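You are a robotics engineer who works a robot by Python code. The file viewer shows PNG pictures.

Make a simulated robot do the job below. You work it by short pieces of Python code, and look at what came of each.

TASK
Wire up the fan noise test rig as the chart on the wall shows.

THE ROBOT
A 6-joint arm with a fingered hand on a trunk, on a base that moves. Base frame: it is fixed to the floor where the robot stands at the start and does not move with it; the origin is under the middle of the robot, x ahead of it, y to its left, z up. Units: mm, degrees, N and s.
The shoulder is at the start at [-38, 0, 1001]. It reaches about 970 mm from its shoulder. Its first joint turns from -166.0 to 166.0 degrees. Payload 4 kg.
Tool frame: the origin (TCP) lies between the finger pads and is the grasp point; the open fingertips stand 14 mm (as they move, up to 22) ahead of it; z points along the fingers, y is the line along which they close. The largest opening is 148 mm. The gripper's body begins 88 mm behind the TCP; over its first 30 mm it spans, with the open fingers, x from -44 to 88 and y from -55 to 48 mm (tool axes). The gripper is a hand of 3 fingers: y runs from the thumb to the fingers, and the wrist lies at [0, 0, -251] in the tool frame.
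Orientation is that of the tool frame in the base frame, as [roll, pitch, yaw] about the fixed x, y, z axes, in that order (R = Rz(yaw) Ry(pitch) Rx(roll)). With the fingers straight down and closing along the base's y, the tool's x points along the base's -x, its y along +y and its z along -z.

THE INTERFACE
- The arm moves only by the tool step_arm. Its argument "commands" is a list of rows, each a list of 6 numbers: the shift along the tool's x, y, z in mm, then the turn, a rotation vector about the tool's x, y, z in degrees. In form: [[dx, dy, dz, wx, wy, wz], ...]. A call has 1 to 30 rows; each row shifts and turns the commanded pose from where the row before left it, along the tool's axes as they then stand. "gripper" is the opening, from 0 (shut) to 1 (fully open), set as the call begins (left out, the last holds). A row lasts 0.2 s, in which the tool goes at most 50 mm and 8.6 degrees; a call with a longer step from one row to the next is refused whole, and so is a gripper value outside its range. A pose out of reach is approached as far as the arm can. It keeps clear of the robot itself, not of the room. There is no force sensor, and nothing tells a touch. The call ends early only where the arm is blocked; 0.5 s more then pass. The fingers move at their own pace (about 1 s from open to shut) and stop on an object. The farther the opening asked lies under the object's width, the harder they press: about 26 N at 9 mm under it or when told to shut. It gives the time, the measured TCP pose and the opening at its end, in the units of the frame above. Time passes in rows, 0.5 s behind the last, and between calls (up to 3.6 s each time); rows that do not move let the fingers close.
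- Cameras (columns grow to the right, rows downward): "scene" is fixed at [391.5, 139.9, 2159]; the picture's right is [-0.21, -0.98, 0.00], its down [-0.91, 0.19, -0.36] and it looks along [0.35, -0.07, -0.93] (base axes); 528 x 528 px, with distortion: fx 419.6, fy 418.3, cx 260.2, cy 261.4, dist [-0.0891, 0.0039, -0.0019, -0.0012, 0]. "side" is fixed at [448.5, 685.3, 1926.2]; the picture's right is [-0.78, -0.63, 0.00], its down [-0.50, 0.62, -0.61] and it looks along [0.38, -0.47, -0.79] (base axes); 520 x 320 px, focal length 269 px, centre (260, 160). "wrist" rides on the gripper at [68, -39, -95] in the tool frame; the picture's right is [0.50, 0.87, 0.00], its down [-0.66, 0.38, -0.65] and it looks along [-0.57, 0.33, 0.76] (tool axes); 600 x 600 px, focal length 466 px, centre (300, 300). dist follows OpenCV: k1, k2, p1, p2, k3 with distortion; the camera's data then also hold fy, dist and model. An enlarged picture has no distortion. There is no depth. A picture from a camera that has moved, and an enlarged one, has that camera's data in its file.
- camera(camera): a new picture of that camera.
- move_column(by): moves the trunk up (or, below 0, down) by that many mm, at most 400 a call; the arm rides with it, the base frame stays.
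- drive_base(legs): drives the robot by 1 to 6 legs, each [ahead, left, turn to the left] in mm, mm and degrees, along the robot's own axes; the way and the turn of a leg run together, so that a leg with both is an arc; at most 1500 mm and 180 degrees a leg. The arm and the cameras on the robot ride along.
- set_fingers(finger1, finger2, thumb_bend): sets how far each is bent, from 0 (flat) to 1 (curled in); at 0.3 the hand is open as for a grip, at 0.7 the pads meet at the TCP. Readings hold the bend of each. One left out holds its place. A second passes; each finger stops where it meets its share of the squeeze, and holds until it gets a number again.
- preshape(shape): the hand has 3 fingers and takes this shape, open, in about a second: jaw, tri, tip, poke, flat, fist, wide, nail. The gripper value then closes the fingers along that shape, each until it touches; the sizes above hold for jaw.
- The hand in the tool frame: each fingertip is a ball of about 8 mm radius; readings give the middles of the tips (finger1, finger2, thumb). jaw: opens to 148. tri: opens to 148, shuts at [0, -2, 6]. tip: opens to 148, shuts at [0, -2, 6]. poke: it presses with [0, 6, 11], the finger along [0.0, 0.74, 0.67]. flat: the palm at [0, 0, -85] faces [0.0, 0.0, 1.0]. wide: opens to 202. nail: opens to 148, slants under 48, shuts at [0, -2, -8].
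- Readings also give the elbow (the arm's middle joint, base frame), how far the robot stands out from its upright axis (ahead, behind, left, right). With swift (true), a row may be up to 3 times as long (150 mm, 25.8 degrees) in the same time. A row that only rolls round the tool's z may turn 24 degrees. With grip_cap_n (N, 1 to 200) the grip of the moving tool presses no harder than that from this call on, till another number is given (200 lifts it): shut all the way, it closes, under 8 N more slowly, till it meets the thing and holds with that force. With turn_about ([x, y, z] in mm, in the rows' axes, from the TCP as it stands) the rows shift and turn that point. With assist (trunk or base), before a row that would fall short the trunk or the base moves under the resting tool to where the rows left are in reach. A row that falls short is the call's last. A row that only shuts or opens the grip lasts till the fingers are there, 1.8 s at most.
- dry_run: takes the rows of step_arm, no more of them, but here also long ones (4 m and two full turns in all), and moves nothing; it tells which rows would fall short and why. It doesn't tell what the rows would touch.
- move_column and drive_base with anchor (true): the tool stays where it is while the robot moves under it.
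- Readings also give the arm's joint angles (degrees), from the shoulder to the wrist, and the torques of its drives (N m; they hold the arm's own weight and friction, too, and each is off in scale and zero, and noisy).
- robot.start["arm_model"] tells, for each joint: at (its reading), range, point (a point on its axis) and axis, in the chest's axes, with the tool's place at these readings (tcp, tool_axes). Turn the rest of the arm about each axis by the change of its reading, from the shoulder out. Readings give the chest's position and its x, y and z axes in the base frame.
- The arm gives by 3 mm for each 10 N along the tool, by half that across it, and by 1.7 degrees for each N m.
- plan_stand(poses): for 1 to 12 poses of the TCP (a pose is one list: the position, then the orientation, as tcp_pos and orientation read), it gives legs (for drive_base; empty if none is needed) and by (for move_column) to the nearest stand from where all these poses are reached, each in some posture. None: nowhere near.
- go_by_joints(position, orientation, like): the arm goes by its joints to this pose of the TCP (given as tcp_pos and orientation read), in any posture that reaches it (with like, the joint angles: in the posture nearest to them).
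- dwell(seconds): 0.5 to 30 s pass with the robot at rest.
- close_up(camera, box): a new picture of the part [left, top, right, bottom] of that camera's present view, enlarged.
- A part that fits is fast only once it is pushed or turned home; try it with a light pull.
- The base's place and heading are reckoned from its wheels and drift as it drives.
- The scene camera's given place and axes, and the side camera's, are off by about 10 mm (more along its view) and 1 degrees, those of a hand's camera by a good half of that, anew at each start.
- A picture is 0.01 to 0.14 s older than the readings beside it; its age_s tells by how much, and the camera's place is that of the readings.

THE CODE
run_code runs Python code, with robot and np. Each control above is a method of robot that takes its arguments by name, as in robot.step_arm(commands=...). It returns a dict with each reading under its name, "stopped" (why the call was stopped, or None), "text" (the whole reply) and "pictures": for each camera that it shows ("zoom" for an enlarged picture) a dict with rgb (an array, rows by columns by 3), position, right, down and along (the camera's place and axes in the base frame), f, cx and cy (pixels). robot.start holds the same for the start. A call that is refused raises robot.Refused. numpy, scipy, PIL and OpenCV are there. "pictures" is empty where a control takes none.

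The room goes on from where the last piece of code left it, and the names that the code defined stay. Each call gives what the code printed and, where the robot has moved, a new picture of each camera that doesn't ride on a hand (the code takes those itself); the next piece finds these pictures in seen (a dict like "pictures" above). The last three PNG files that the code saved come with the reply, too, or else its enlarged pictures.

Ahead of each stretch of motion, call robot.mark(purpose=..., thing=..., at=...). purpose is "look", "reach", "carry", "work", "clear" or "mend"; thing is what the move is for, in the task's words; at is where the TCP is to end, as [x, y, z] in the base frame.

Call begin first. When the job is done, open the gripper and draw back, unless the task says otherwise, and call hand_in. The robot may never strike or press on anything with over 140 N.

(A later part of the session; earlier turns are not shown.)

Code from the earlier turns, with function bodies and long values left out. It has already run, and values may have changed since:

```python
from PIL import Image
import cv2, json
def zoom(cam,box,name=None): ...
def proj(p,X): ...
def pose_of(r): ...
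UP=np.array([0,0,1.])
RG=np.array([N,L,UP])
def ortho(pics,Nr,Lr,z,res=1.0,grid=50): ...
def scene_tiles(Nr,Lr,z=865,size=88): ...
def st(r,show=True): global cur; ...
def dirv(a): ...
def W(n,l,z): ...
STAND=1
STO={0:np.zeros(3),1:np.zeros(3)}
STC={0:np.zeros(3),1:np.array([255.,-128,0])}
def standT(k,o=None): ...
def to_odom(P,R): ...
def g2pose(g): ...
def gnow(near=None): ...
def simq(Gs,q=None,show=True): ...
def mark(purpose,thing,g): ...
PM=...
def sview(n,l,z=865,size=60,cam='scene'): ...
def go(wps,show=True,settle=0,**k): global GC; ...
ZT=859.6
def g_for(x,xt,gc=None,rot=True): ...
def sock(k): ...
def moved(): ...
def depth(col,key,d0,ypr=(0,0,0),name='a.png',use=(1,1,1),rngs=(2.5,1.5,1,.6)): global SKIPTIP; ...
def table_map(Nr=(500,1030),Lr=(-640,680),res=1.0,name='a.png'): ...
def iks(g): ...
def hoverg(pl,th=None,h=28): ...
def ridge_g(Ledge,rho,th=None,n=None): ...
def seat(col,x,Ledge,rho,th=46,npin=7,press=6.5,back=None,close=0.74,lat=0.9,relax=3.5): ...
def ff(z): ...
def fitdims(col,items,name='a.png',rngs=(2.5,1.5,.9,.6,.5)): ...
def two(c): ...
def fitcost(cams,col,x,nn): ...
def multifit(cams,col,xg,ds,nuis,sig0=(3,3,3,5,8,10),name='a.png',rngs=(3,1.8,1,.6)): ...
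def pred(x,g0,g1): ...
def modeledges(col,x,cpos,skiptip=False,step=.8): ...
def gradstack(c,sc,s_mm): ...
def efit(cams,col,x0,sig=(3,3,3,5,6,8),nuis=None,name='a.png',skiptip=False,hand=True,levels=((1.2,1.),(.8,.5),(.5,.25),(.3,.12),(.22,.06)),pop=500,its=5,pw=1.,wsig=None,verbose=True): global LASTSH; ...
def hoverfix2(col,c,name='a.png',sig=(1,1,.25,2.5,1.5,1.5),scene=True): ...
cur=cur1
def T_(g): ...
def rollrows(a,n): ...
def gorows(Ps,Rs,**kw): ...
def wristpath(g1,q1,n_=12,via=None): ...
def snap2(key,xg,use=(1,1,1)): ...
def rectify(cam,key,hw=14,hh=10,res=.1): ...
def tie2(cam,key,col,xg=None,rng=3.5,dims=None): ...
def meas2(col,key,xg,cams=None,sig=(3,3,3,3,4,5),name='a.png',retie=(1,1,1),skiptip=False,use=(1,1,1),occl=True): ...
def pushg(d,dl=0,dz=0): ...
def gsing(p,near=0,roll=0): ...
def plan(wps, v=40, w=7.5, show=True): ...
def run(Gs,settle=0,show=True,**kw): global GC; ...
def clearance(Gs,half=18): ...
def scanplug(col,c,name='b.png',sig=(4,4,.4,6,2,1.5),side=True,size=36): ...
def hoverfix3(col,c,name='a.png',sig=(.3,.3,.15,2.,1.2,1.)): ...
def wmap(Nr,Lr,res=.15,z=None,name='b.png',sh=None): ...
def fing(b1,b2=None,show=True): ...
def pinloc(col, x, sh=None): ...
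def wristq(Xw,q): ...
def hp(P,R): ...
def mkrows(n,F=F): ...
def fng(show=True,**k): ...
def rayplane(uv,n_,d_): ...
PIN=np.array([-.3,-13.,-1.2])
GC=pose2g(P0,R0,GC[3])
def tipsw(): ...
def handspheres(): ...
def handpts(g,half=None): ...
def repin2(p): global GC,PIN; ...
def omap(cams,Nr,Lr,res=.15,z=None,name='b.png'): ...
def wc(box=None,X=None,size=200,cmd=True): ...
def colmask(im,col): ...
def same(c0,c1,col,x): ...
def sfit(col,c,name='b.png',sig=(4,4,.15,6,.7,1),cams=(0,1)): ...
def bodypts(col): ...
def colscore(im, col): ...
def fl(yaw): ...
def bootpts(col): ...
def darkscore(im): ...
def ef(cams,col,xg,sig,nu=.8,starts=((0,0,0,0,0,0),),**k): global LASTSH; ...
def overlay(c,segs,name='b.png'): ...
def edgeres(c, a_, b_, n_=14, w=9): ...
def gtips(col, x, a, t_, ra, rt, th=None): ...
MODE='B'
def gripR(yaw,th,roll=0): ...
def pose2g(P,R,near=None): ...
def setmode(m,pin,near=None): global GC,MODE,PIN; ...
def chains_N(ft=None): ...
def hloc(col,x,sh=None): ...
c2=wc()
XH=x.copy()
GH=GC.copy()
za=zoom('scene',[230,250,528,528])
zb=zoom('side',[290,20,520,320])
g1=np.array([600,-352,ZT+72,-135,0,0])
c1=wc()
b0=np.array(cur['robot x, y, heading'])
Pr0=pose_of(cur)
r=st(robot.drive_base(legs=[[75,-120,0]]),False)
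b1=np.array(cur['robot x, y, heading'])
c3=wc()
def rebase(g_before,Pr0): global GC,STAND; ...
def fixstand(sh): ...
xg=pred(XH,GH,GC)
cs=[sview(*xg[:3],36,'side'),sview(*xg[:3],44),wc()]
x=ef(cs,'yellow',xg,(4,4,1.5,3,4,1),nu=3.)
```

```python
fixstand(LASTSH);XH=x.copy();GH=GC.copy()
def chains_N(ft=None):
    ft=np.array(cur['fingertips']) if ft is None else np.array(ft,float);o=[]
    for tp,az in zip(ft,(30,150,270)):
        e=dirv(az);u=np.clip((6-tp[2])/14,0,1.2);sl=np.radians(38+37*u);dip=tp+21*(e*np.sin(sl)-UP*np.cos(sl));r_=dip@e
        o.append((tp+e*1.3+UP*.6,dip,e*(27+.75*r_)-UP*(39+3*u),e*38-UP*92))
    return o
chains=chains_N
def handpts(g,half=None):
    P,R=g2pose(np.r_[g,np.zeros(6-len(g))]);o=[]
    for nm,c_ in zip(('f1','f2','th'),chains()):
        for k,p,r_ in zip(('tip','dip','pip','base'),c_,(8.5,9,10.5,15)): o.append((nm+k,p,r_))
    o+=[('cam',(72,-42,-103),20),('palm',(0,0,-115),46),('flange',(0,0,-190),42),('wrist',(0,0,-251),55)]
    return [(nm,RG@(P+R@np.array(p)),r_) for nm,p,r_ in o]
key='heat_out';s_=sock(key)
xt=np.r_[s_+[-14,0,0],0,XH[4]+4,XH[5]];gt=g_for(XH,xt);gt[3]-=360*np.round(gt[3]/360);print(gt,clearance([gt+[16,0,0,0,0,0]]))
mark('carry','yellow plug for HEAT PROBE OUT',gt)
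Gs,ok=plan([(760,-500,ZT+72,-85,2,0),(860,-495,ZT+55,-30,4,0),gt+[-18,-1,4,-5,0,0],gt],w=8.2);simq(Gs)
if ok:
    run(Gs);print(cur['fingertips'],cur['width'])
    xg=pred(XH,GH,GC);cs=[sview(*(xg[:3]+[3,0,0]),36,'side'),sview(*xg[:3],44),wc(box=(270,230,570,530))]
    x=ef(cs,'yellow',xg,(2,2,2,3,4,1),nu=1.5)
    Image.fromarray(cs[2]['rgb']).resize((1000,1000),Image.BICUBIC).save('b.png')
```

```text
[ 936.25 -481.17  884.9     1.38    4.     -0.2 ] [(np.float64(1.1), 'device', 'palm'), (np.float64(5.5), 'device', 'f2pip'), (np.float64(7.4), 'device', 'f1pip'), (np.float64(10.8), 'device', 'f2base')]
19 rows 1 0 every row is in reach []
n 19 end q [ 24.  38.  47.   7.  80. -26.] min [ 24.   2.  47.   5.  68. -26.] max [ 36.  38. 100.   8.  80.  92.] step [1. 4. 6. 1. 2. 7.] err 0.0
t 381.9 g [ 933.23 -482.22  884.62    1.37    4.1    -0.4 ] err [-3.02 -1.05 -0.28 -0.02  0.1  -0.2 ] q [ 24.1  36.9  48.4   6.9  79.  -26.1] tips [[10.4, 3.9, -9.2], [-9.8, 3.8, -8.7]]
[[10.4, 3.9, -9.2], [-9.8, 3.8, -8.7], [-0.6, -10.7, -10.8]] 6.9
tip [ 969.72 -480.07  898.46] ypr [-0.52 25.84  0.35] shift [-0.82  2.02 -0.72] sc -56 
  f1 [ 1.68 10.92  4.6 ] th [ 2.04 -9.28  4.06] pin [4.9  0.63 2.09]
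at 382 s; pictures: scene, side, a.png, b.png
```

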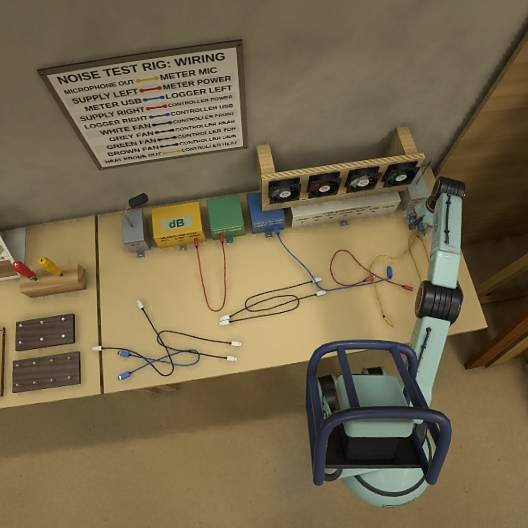

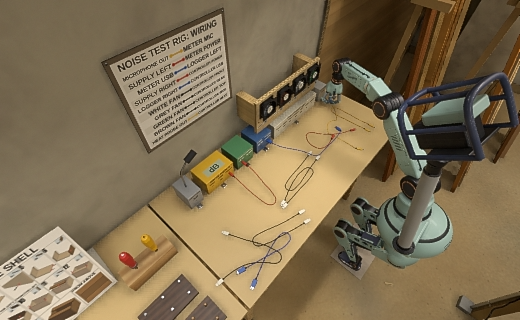

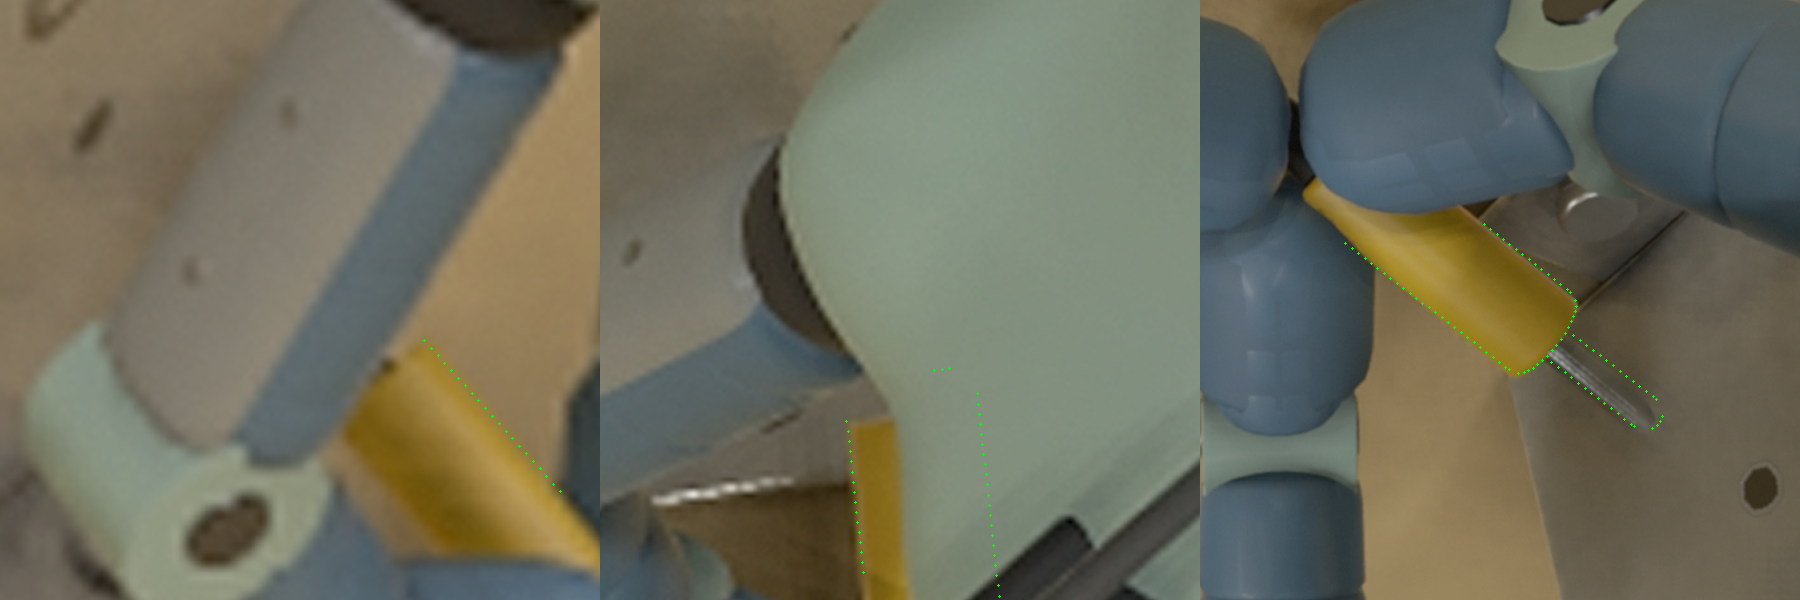

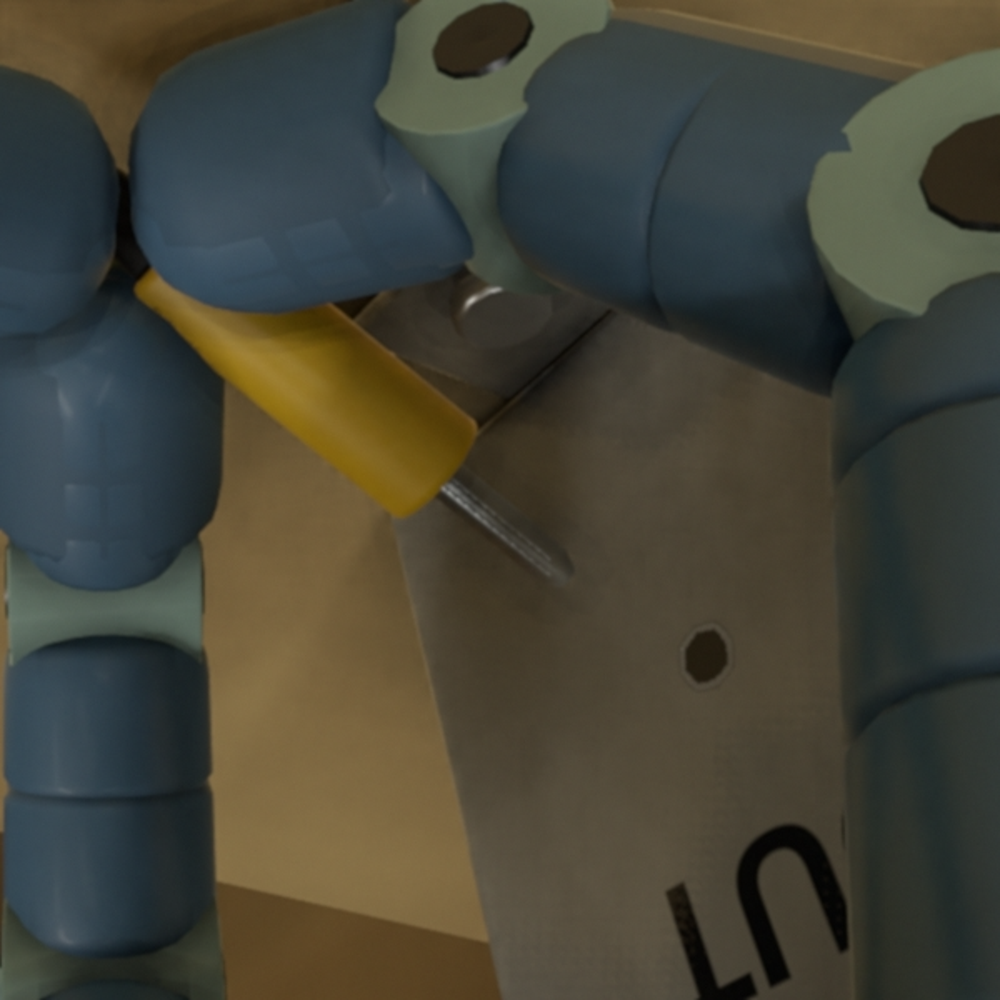

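```python
def marks(c,pts,size=700,half=22):
    sc=c['f']/((W(*pts[0])-c['position'])@c['along']);ctr=proj(c,W(*pts[0]));zf=size/2/(half*sc)
    im=cv2.warpAffine(c['rgb'],np.array([[zf,0,size/2-zf*ctr[0]+zf*.5-.5],[0,zf,size/2-zf*ctr[1]+zf*.5-.5]]),(size,size),flags=cv2.INTER_CUBIC);im=(255*(im/255.)**.7).astype(np.uint8)
    for p,cl in zip(pts,((0,255,0),(255,0,0),(0,200,255),(255,255,0))): cv2.circle(im,tuple((size/2+(proj(c,W(*p))-ctr)*zf).round().astype(int).tolist()),2,cl,-1)
    return im
cw=dict(cs[2],position=cs[2]['position']+LASTSH@RG)
c_s=sview(*(s_-[8,0,0]),30);c_d=sview(*(s_-[8,0,0]),26,'side')
Image.fromarray(np.hstack([marks(c,[s_,x[:3]],620,28) for c in (c_d,c_s,cw)])).save('a.png')
d,sco,v=tie2(cw,key,'yellow');print(d,sco);Image.fromarray(cv2.resize((255*(v/255.)**.6).astype(np.uint8),(840,600))).save('b.png')
```

```text
[0.  1.  1.7] 0.5253984
at 382 s; pictures: a.png, b.png
```

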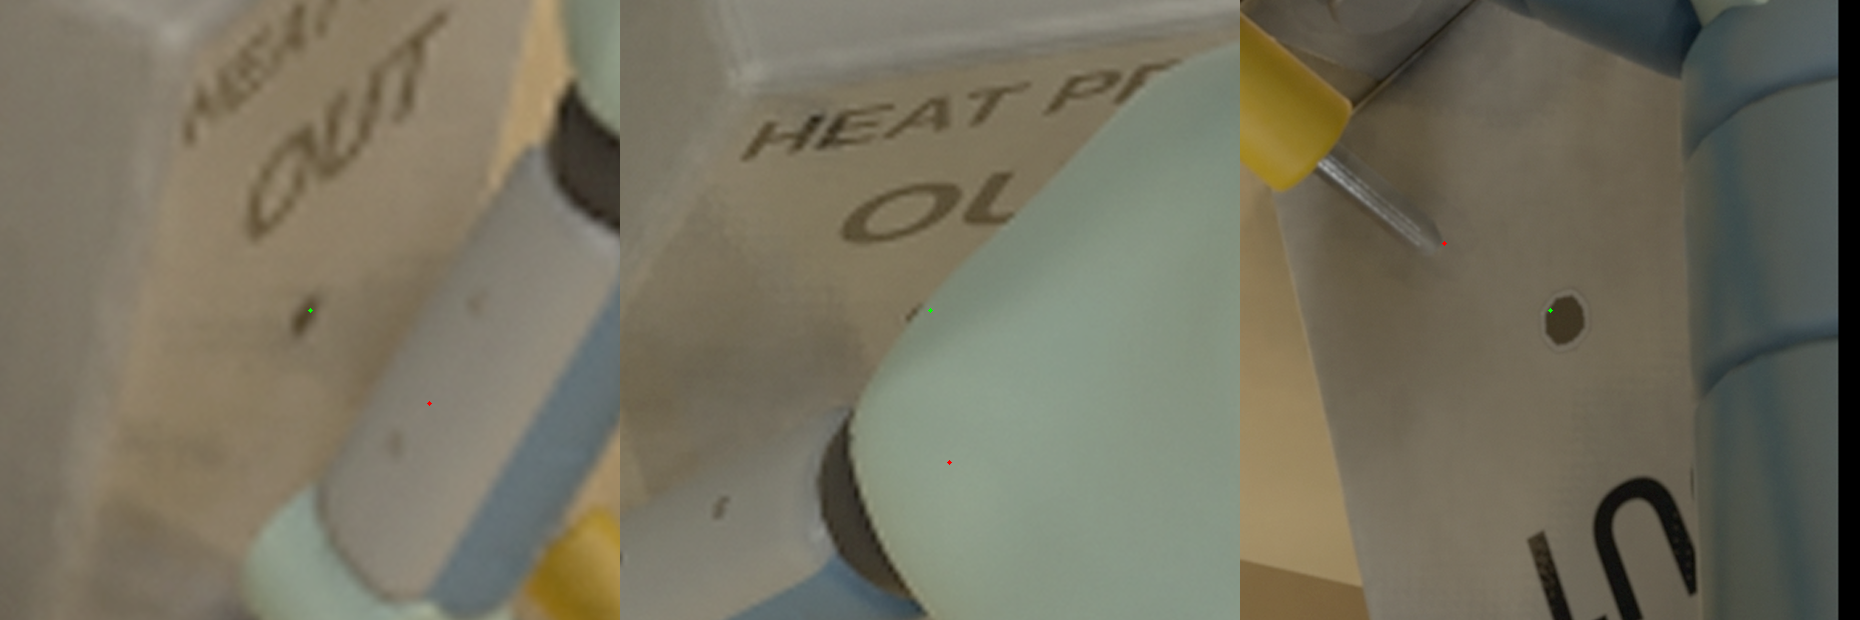

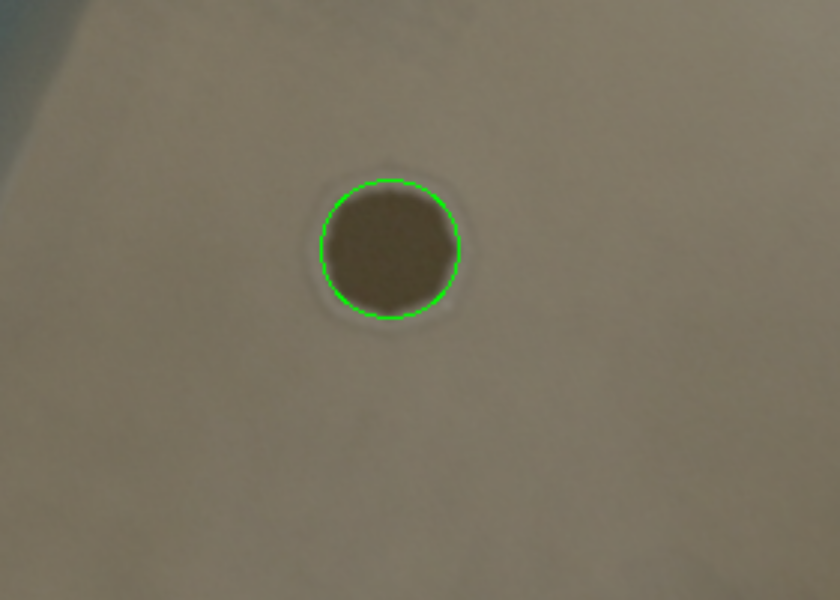

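```python
GC[:3]+=[-1.3,1.4,-2.0];xg=pred(XH,GH,GC);print(xg[:3]-s_)
xt=np.r_[s_+[2.2,0,.9],xg[3:]];gt=g_for(xg,xt,rot=False)
mark('work','yellow plug into HEAT PROBE OUT',gt)
go([gt+[-6,0,-.5,0,0,0],gt],cmd=True,v=4);print(cur['fingertips'])
SB=(380,340,500,460);c1=wc(box=SB)
xg=pred(XH,GH,GC);Image.fromarray(np.hstack([marks(c1,[s_,xg[:3]],900,14),marks(sview(*(s_-[8,0,0]),20,'side'),[s_,xg[:3]],900,25)])).save('a.png')
```

```text
[-15.3   1.4  -2. ]
t 383.5 g [ 951.04 -483.28  888.19    1.37    3.9    -0.3 ] err [-1.4  -2.12  2.39 -0.02 -0.1  -0.1 ] q [ 23.6  41.9  38.2   6.6  84.1 -25. ] tips [[10.4, 3.9, -9.2], [-9.8, 3.8, -8.7]]
[[10.4, 3.9, -9.2], [-9.8, 3.8, -8.7], [-0.6, -10.7, -10.8]]
at 384 s; pictures: scene, side, a.png
```

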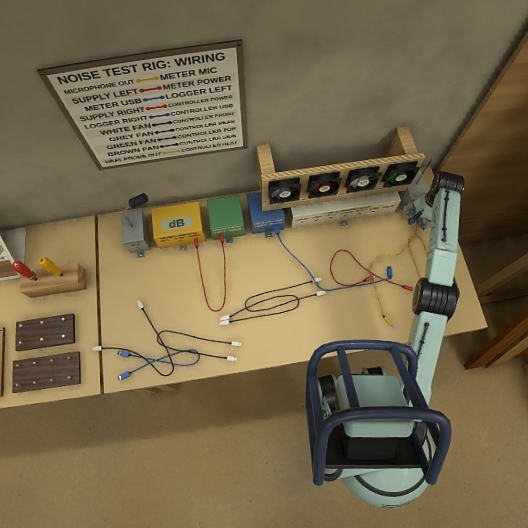

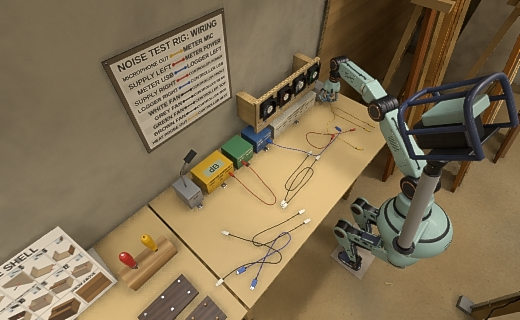

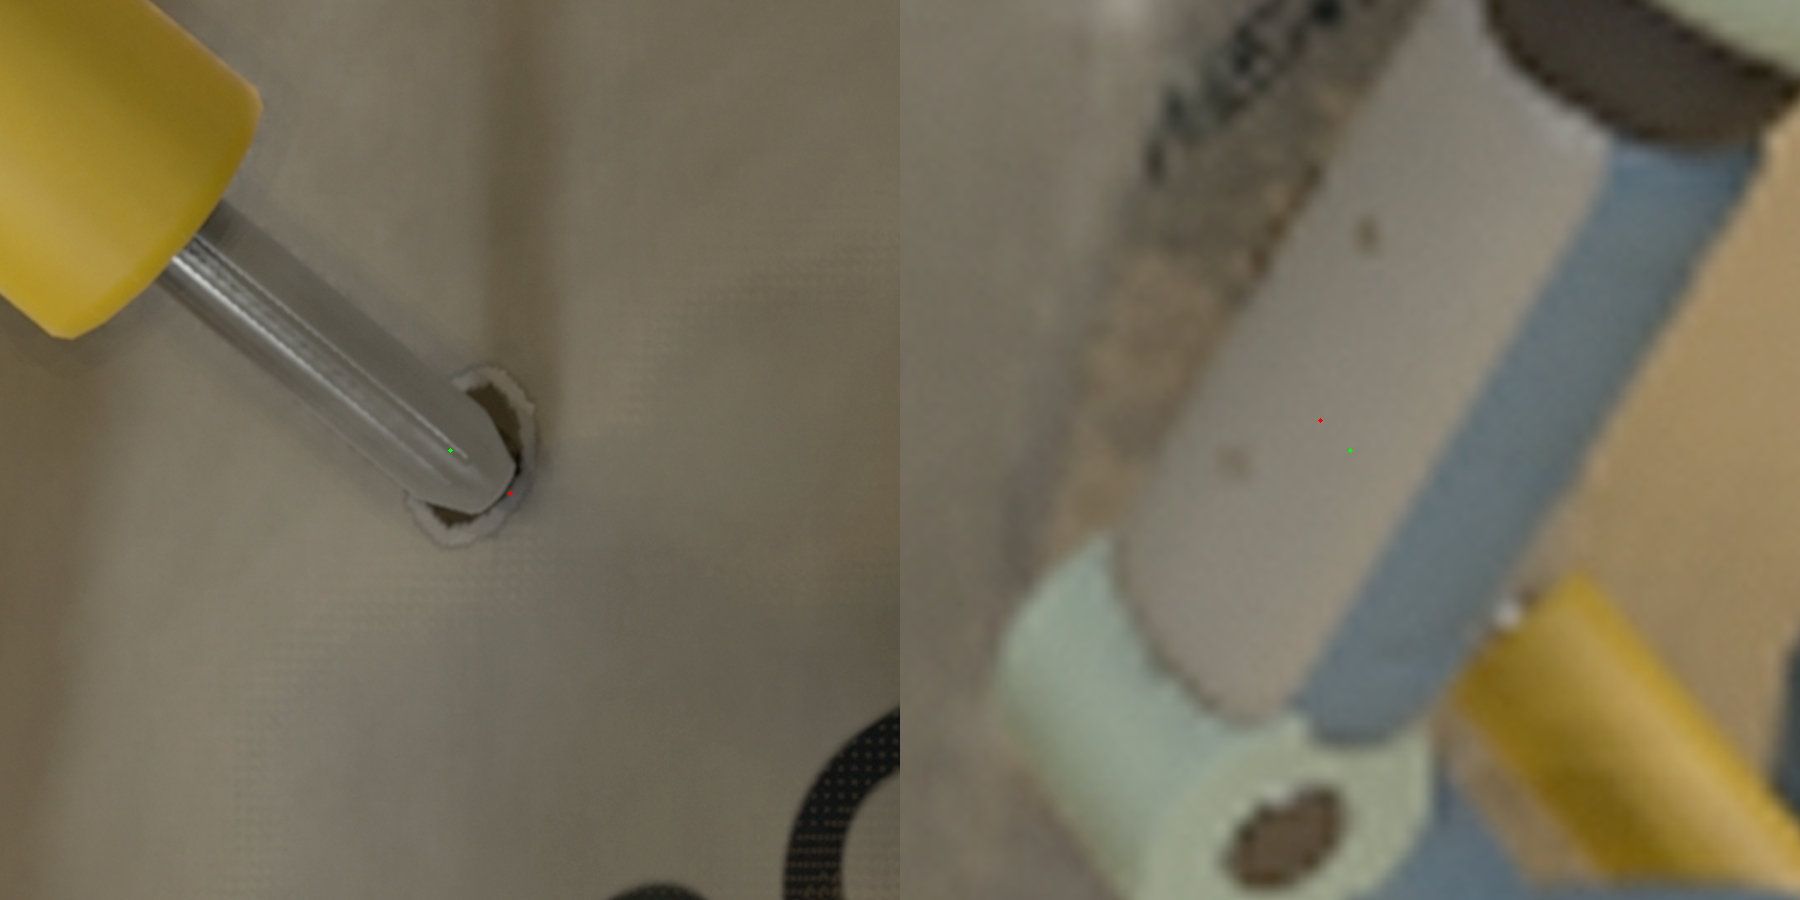

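```python
import inspect
print(GC,MODE,PIN,key,s_)
c=wc(box=(380,340,500,460))
```

```text
[ 952.45 -481.17  885.8     1.38    4.     -0.2 ] F [ 0.   7.5 -8. ] heat_out [ 984.36 -482.37  899.64]
at 384 s; pictures: 1144_zoom.png
```

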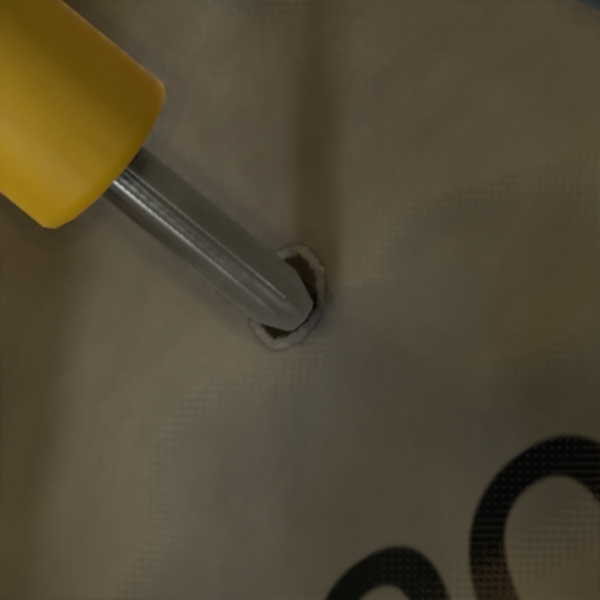

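```python
c=wc(box=(190,180,500,490))
xp=pred(XH,GH,GC);print(xp)
G0_=GC.copy()
x=ef([c],'yellow',xp,(1,1,1,3,3,.01),name='a.png')
print(cur['bend'],cur['fingertips'],cur['width'])
print(PM['yellow'])
```

```text
[ 986.56 -482.37  900.54    0.     28.71   -0.27]
tip [ 986.07 -482.02  901.55] ypr [ 0.32 29.98 -0.27] shift [ 0.13 -0.11 -0.18] sc 103 
  f1 [ 2.14 11.24  5.71] th [ 2.19 -8.95  5.08] pin [5.04 0.92 2.94]
[0.73, 0.73, 0.62] [[10.4, 3.9, -9.2], [-9.8, 3.8, -8.7], [-0.6, -10.7, -10.8]] 6.9
{'b': (28, 9.9, 9.9), 't': (14, 3.5, 3.5), 'rnd': True, 'tb': 1.5}
at 384 s; pictures: a.png
```

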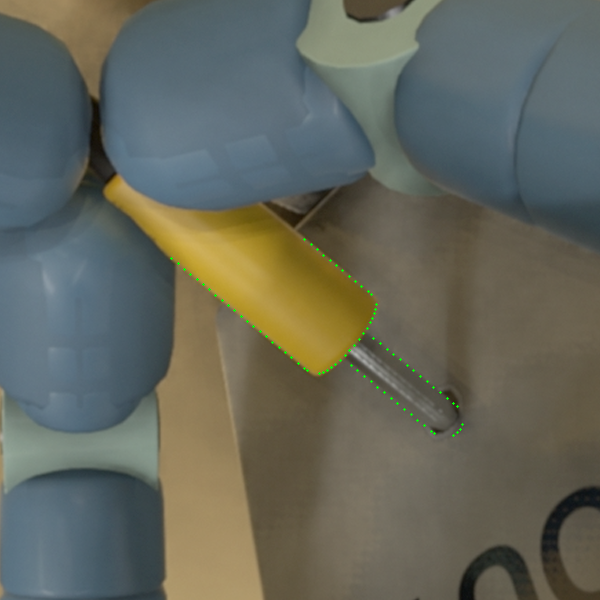

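```python
c=wc(box=(390,350,490,450))
im=marks(c,[s_,x[:3],s_+[0,0,2.2],s_+[0,2.2,0]],size=800,half=9)
Image.fromarray(im).save('a.png')
d=W(*s_)-c['position'];print(RG@d/np.linalg.norm(d),np.linalg.norm(d),sock(key))
```

```text
[ 0.66 -0.52 -0.54] 132.0632209475974 [ 984.36 -482.37  899.64]
at 384 s; pictures: a.png
```

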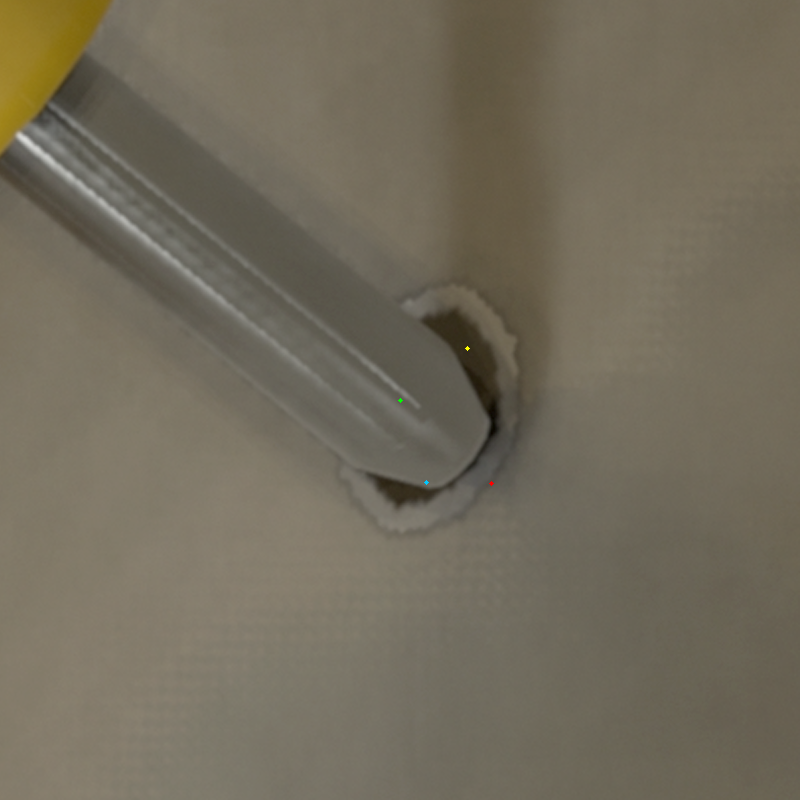

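```python
g=GC+[1.3,-1.35,-2.5,0,0,0]
mark('carry','yellow plug to HEAT PROBE OUT',g)
go([g],cmd=True,v=3)
c=wc(box=(390,350,490,450))
im=marks(c,[s_,s_+[0,0,2.2],s_+[0,2.2,0]],size=800,half=9)
Image.fromarray(im).save('a.png')
```

```text
t 384.2 g [ 952.42 -484.71  885.29    1.37    3.9    -0.3 ] err [-1.33 -2.2   1.99 -0.02 -0.1  -0.1 ] q [ 23.6  42.5  37.5   6.6  84.2 -25. ] tips [[10.4, 3.9, -9.2], [-9.8, 3.8, -8.7]]
at 384 s; pictures: scene, side, a.png
```

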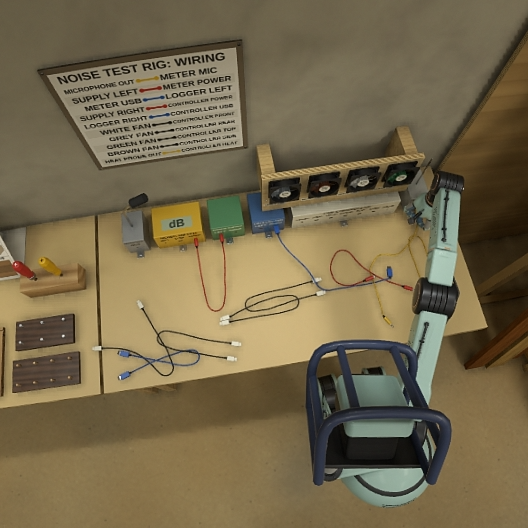

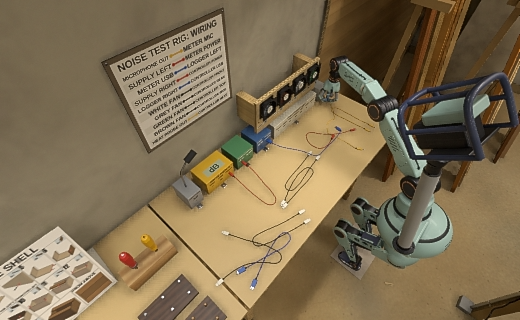

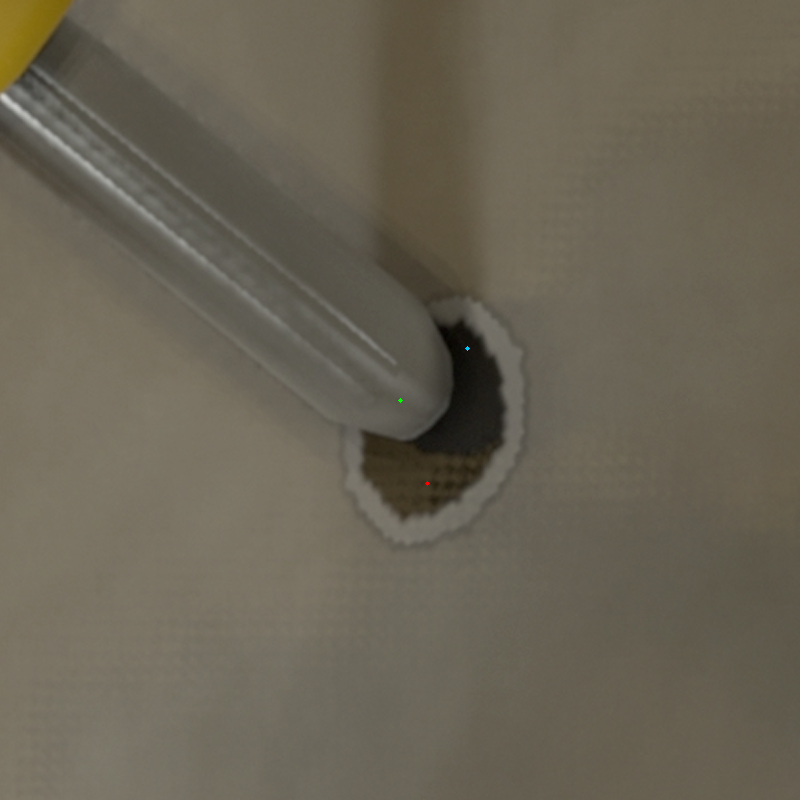

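```python
g=GC+[2.7,0,1.3,0,0,0]
mark('work','yellow plug into HEAT PROBE OUT',g)
go([g],cmd=True,v=3)
c=wc(box=(390,350,490,450))
im=marks(c,[s_,s_+[0,0,2.2],s_+[0,2.2,0]],size=700,half=9)
c2=wc(box=(190,180,500,490))
Image.fromarray(np.hstack([im,cv2.resize(c2['rgb'],(700,700))])).save('a.png');print(cur['fingertips'])
```

```text
t 384.9 g [ 953.69 -484.14  885.29    1.37    3.9    -0.3 ] err [-2.75 -1.63  0.69 -0.02 -0.1  -0.1 ] q [ 23.5  43.1  36.2   6.6  84.9 -24.8] tips [[10.4, 3.9, -9.2], [-9.6, 3.8, -9.4]]
[[10.4, 3.9, -9.2], [-9.6, 3.8, -9.4], [-0.6, -10.7, -10.8]]
at 385 s; pictures: scene, side, a.png
```

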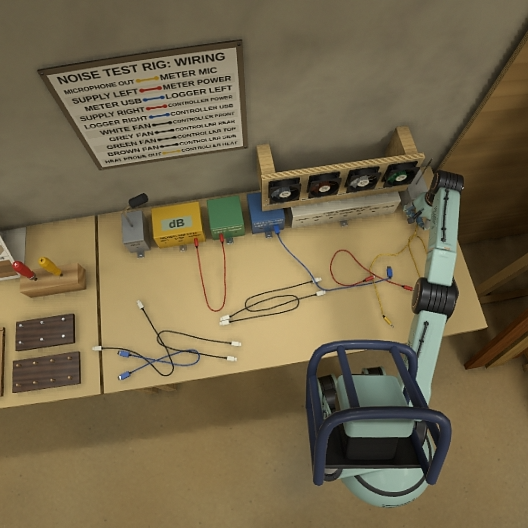

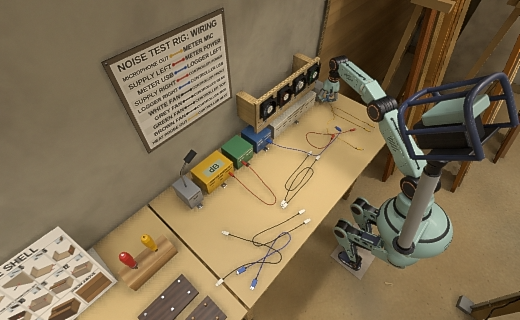

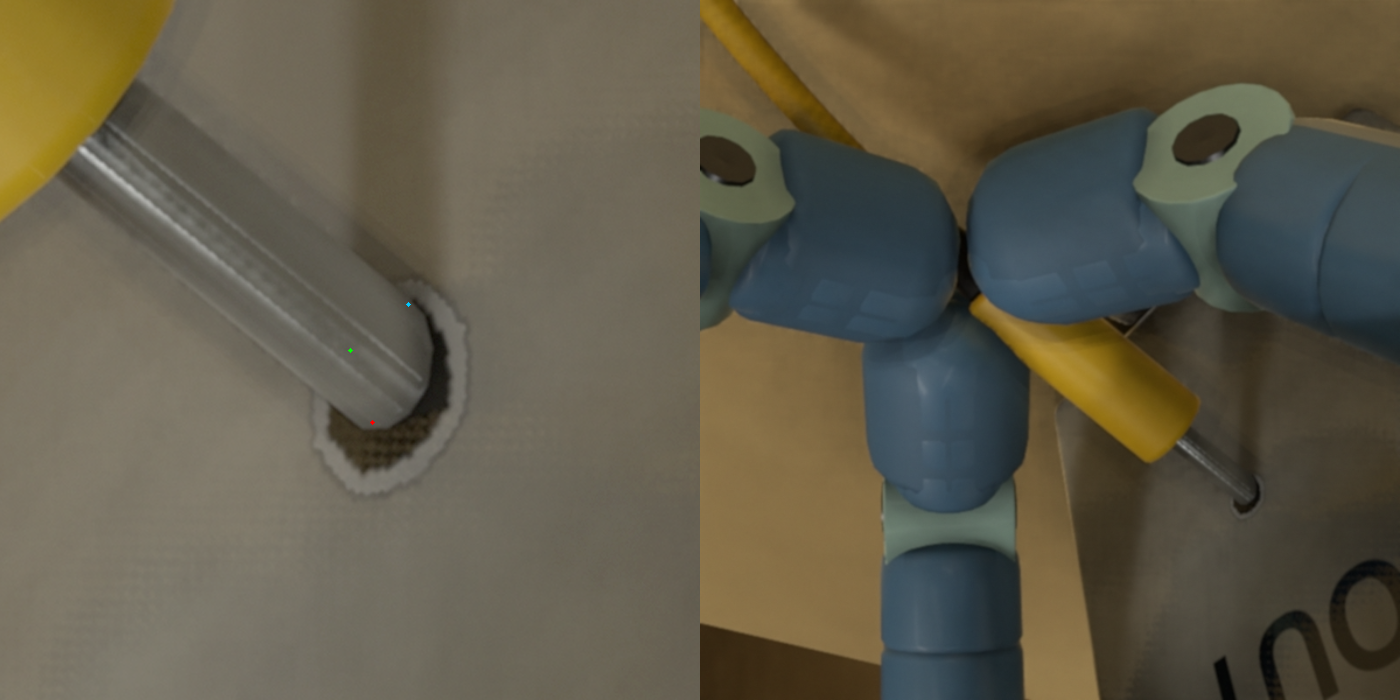

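```python
def look(box=(190,180,500,490),half=9):
    global c,c2
    c=wc(X=W(*s_),size=100)
    im=marks(c,[s_],size=700,half=half)
    c2=wc(box=box)
    Image.fromarray(np.hstack([im,cv2.resize(c2['rgb'],(700,700))])).save('a.png');print(cur['fingertips'])
g=GC+[0,0,6,0,0,0]
go([g],cmd=True,v=3)
look()
```

```text
t 385.7 g [ 953.07 -485.07  890.57    1.47    3.7    -0.3 ] err [-3.38 -2.55 -0.03  0.08 -0.3  -0.1 ] q [ 23.6  43.4  34.8   6.5  86.1 -24.7] tips [[9.7, 2.9, -7.7], [-8.8, 1.5, -8.1]]
[[9.7, 2.9, -7.7], [-8.8, 1.5, -8.1], [0.2, -10.9, -9.7]]
at 386 s; pictures: scene, side, a.png
```

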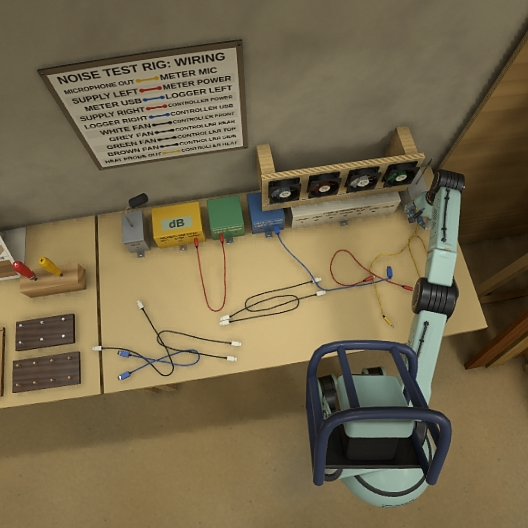

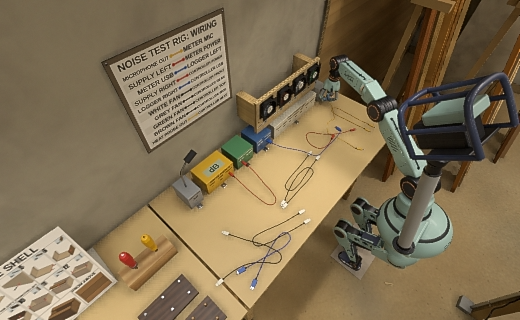

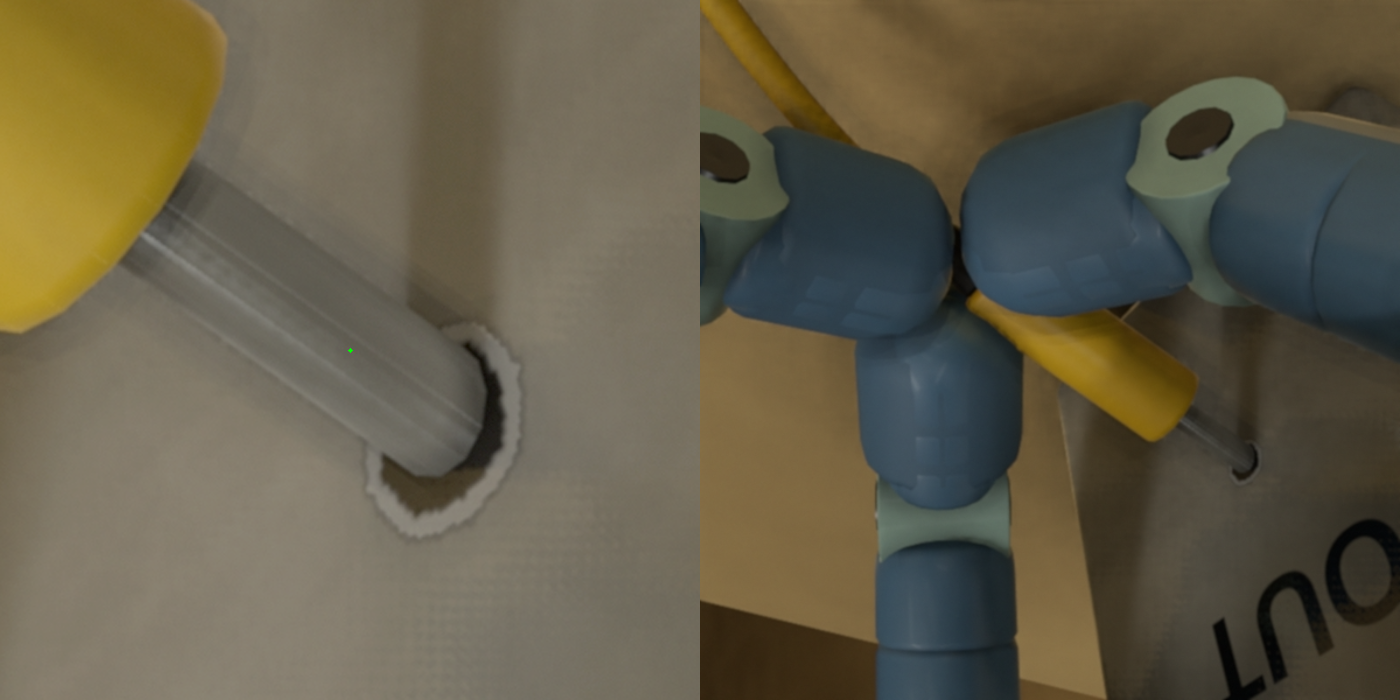

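```python
g=GC+[-1.8,0,8,0,0,0]
go([g],cmd=True,v=3)
look()
x=ef([c2],'yellow',np.r_[s_+[1.5,0,0.3],0,10,0],(1,1,1,4,5,.01),name='b.png')
```

```text
t 386.7 g [ 952.87 -485.08  899.37    1.47    3.7    -0.3 ] err [-1.78 -2.56  0.77  0.08 -0.3  -0.1 ] q [ 23.7  43.2  33.8   6.6  87.4 -24.7] tips [[10.1, 2.0, -7.6], [-8.8, 1.5, -8.1]]
[[10.1, 2.0, -7.6], [-8.8, 1.5, -8.1], [0.4, -9.8, -10.0]]
tip [ 989.57 -485.47  896.5 ] ypr [-7.14  0.47 -0.  ] shift [-2.13 -0.36 -0.91] sc -9 
  f1 [-1.97  7.14  0.74] th [  0.3  -11.63   1.25] pin [ 4.93 -2.04  1.5 ]
at 387 s; pictures: scene, side, a.png, b.png
```

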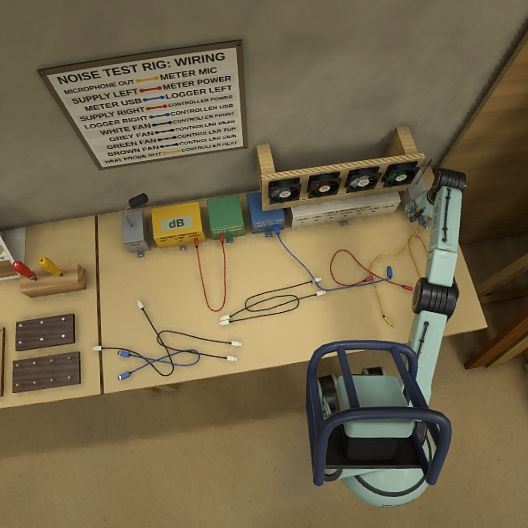

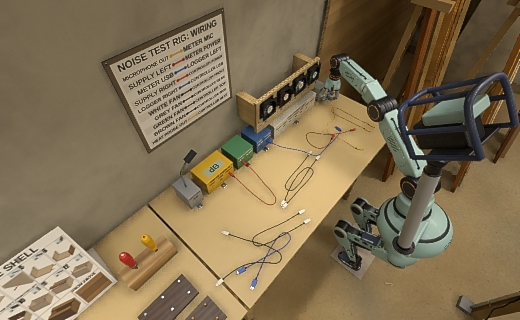

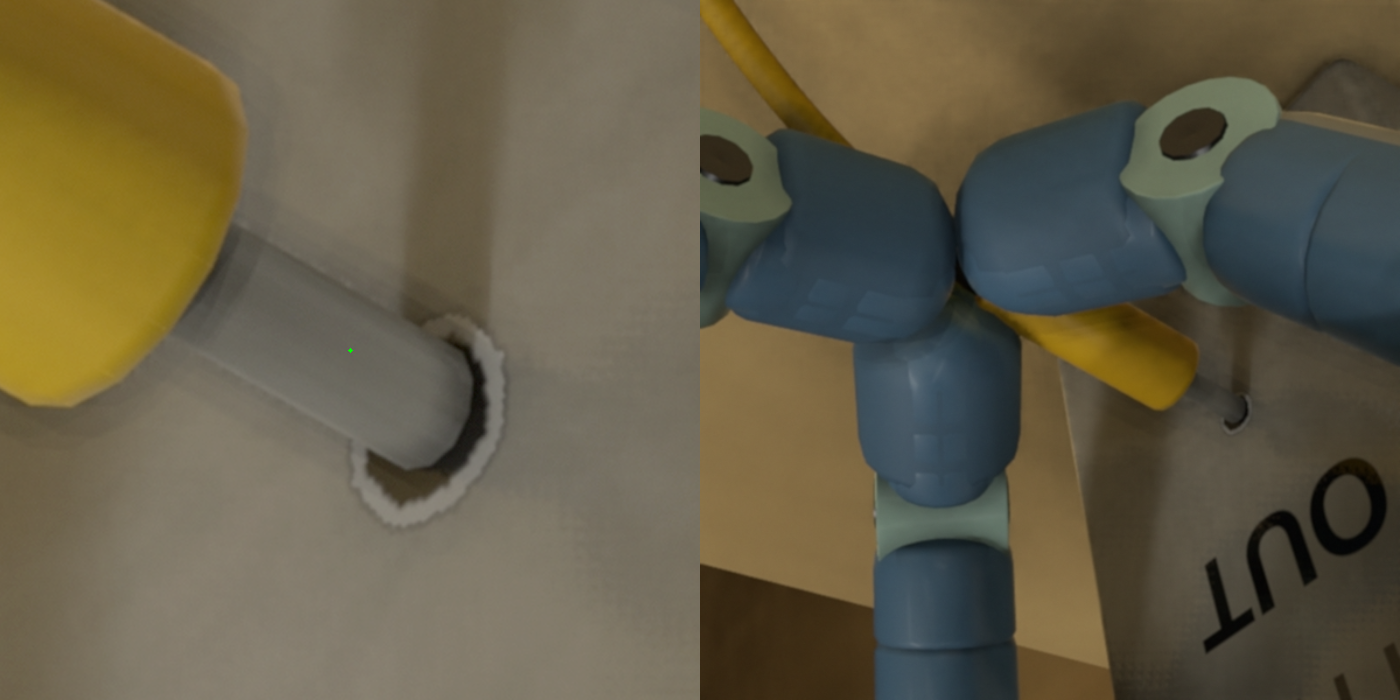

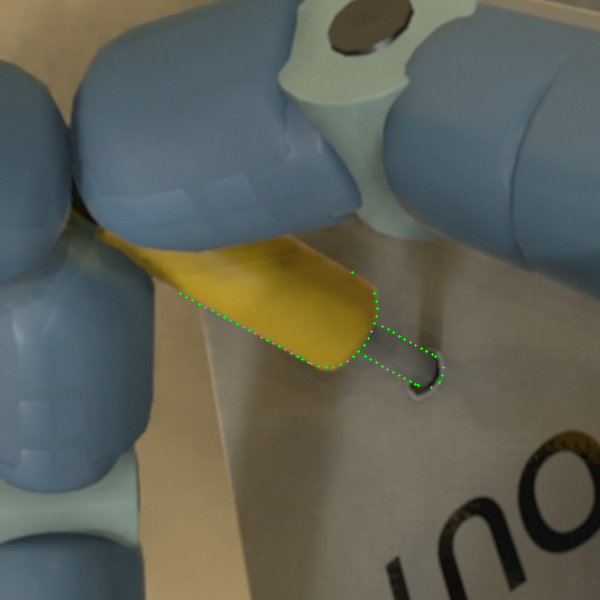

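```python
g=GC+[2.5,0,6,0,0,0]
go([g],cmd=True,v=3)
look()
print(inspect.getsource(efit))
```

```text
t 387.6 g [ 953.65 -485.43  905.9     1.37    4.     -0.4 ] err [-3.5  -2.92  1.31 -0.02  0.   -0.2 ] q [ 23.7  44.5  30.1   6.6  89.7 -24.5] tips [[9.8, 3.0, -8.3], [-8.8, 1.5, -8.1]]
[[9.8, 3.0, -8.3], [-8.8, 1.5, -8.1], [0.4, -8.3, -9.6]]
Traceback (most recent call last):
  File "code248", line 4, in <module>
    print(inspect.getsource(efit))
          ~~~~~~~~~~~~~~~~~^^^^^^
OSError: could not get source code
at 388 s; pictures: scene, side, a.png
```

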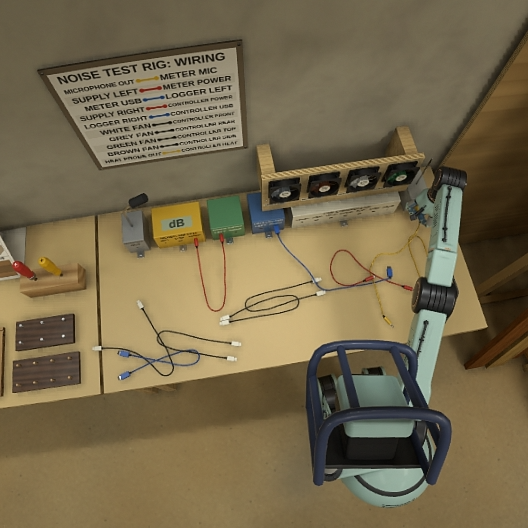

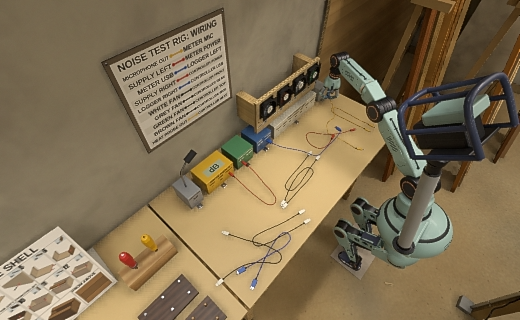

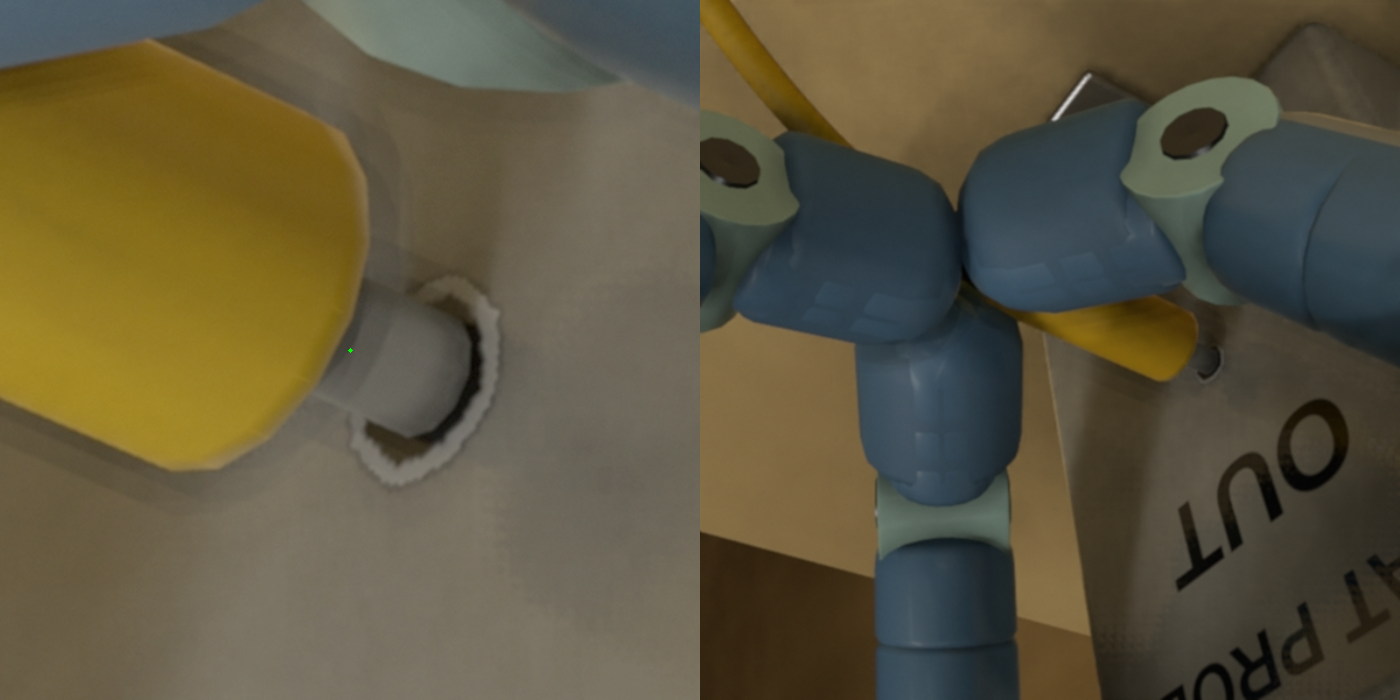

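```python
for dt in (0,5,10,15):
    print(dt,clearance([GC+[0,0,0,0,dt,0]]),clearance([GC+[7,0,0,0,dt,0]])[:2])
print([(nm,p.round(1),r_) for nm,p,r_ in handpts(GC,18) if nm.startswith('f1')][:30])
Image.fromarray(wc(box=(0,0,600,600))['rgb']).save('a.png')
```

```text
0 [(np.float64(1.4), 'device', 'f2pip'), (np.float64(2.9), 'device', 'f1pip'), (np.float64(6.6), 'fans', 'wrist'), (np.float64(11.5), 'fans', 'palm')] [(np.float64(-5.6), 'device', 'f2pip'), (np.float64(-4.1), 'device', 'f1pip')]
5 [(np.float64(4.5), 'device', 'f2pip'), (np.float64(6.0), 'device', 'f1pip'), (np.float64(13.5), 'device', 'palm'), (np.float64(14.2), 'device', 'f1dip')] [(np.float64(-2.5), 'device', 'f2pip'), (np.float64(-1.0), 'device', 'f1pip')]
10 [(np.float64(7.7), 'device', 'f2pip'), (np.float64(9.2), 'device', 'f1pip'), (np.float64(14.4), 'device', 'palm'), (np.float64(14.7), 'device', 'f1dip')] [(np.float64(0.7), 'device', 'f2pip'), (np.float64(2.2), 'device', 'f1pip')]
15 [(np.float64(11.0), 'device', 'f2pip'), (np.float64(12.5), 'device', 'f1pip'), (np.float64(15.3), 'device', 'f1dip'), (np.float64(15.5), 'device', 'f2dip')] [(np.float64(4.0), 'device', 'f2pip'), (np.float64(5.5), 'device', 'f1pip')]
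[('f1tip', array([ 953.1, -471.7,  904. ]), 8.5), ('f1dip', array([ 961.8, -454.9,  910.3]), 9), ('f1pip', array([ 971.1, -439. ,  939.6]), 10.5), ('f1base', array([ 962. , -449.2,  989.1]), 15)]
at 388 s; pictures: a.png
```

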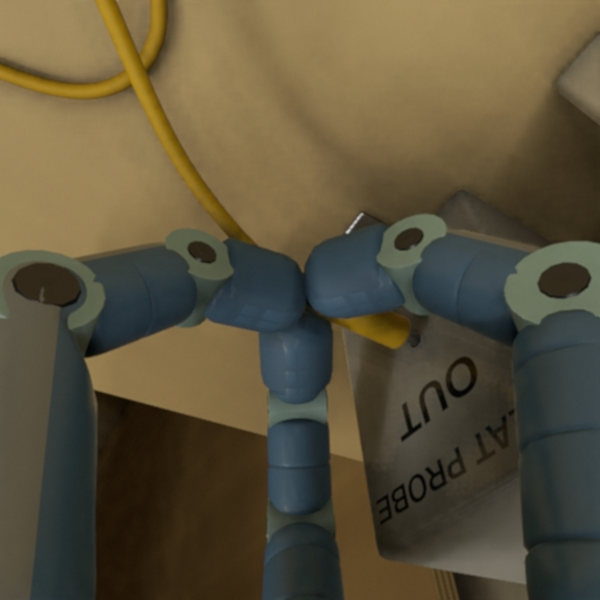

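```python
g=GC+[7,0,-0.5,0,8,0]
mark('work','yellow plug into HEAT PROBE OUT',g)
go([g],cmd=True,v=3,w=3)
look()
```

```text
t 388.7 g [ 958.07 -485.17  906.83    1.37   11.5    -0.3 ] err [-6.08 -2.66  2.74 -0.02 -0.5  -0.1 ] q [ 24.8  36.   47.5  10.4  74.2 -27.3] tips [[10.1, 1.1, -7.3], [-10.0, -0.2, -8.1]]
[[10.1, 1.1, -7.3], [-10.0, -0.2, -8.1], [0.2, -11.1, -9.2]]
at 389 s; pictures: scene, side, a.png
```

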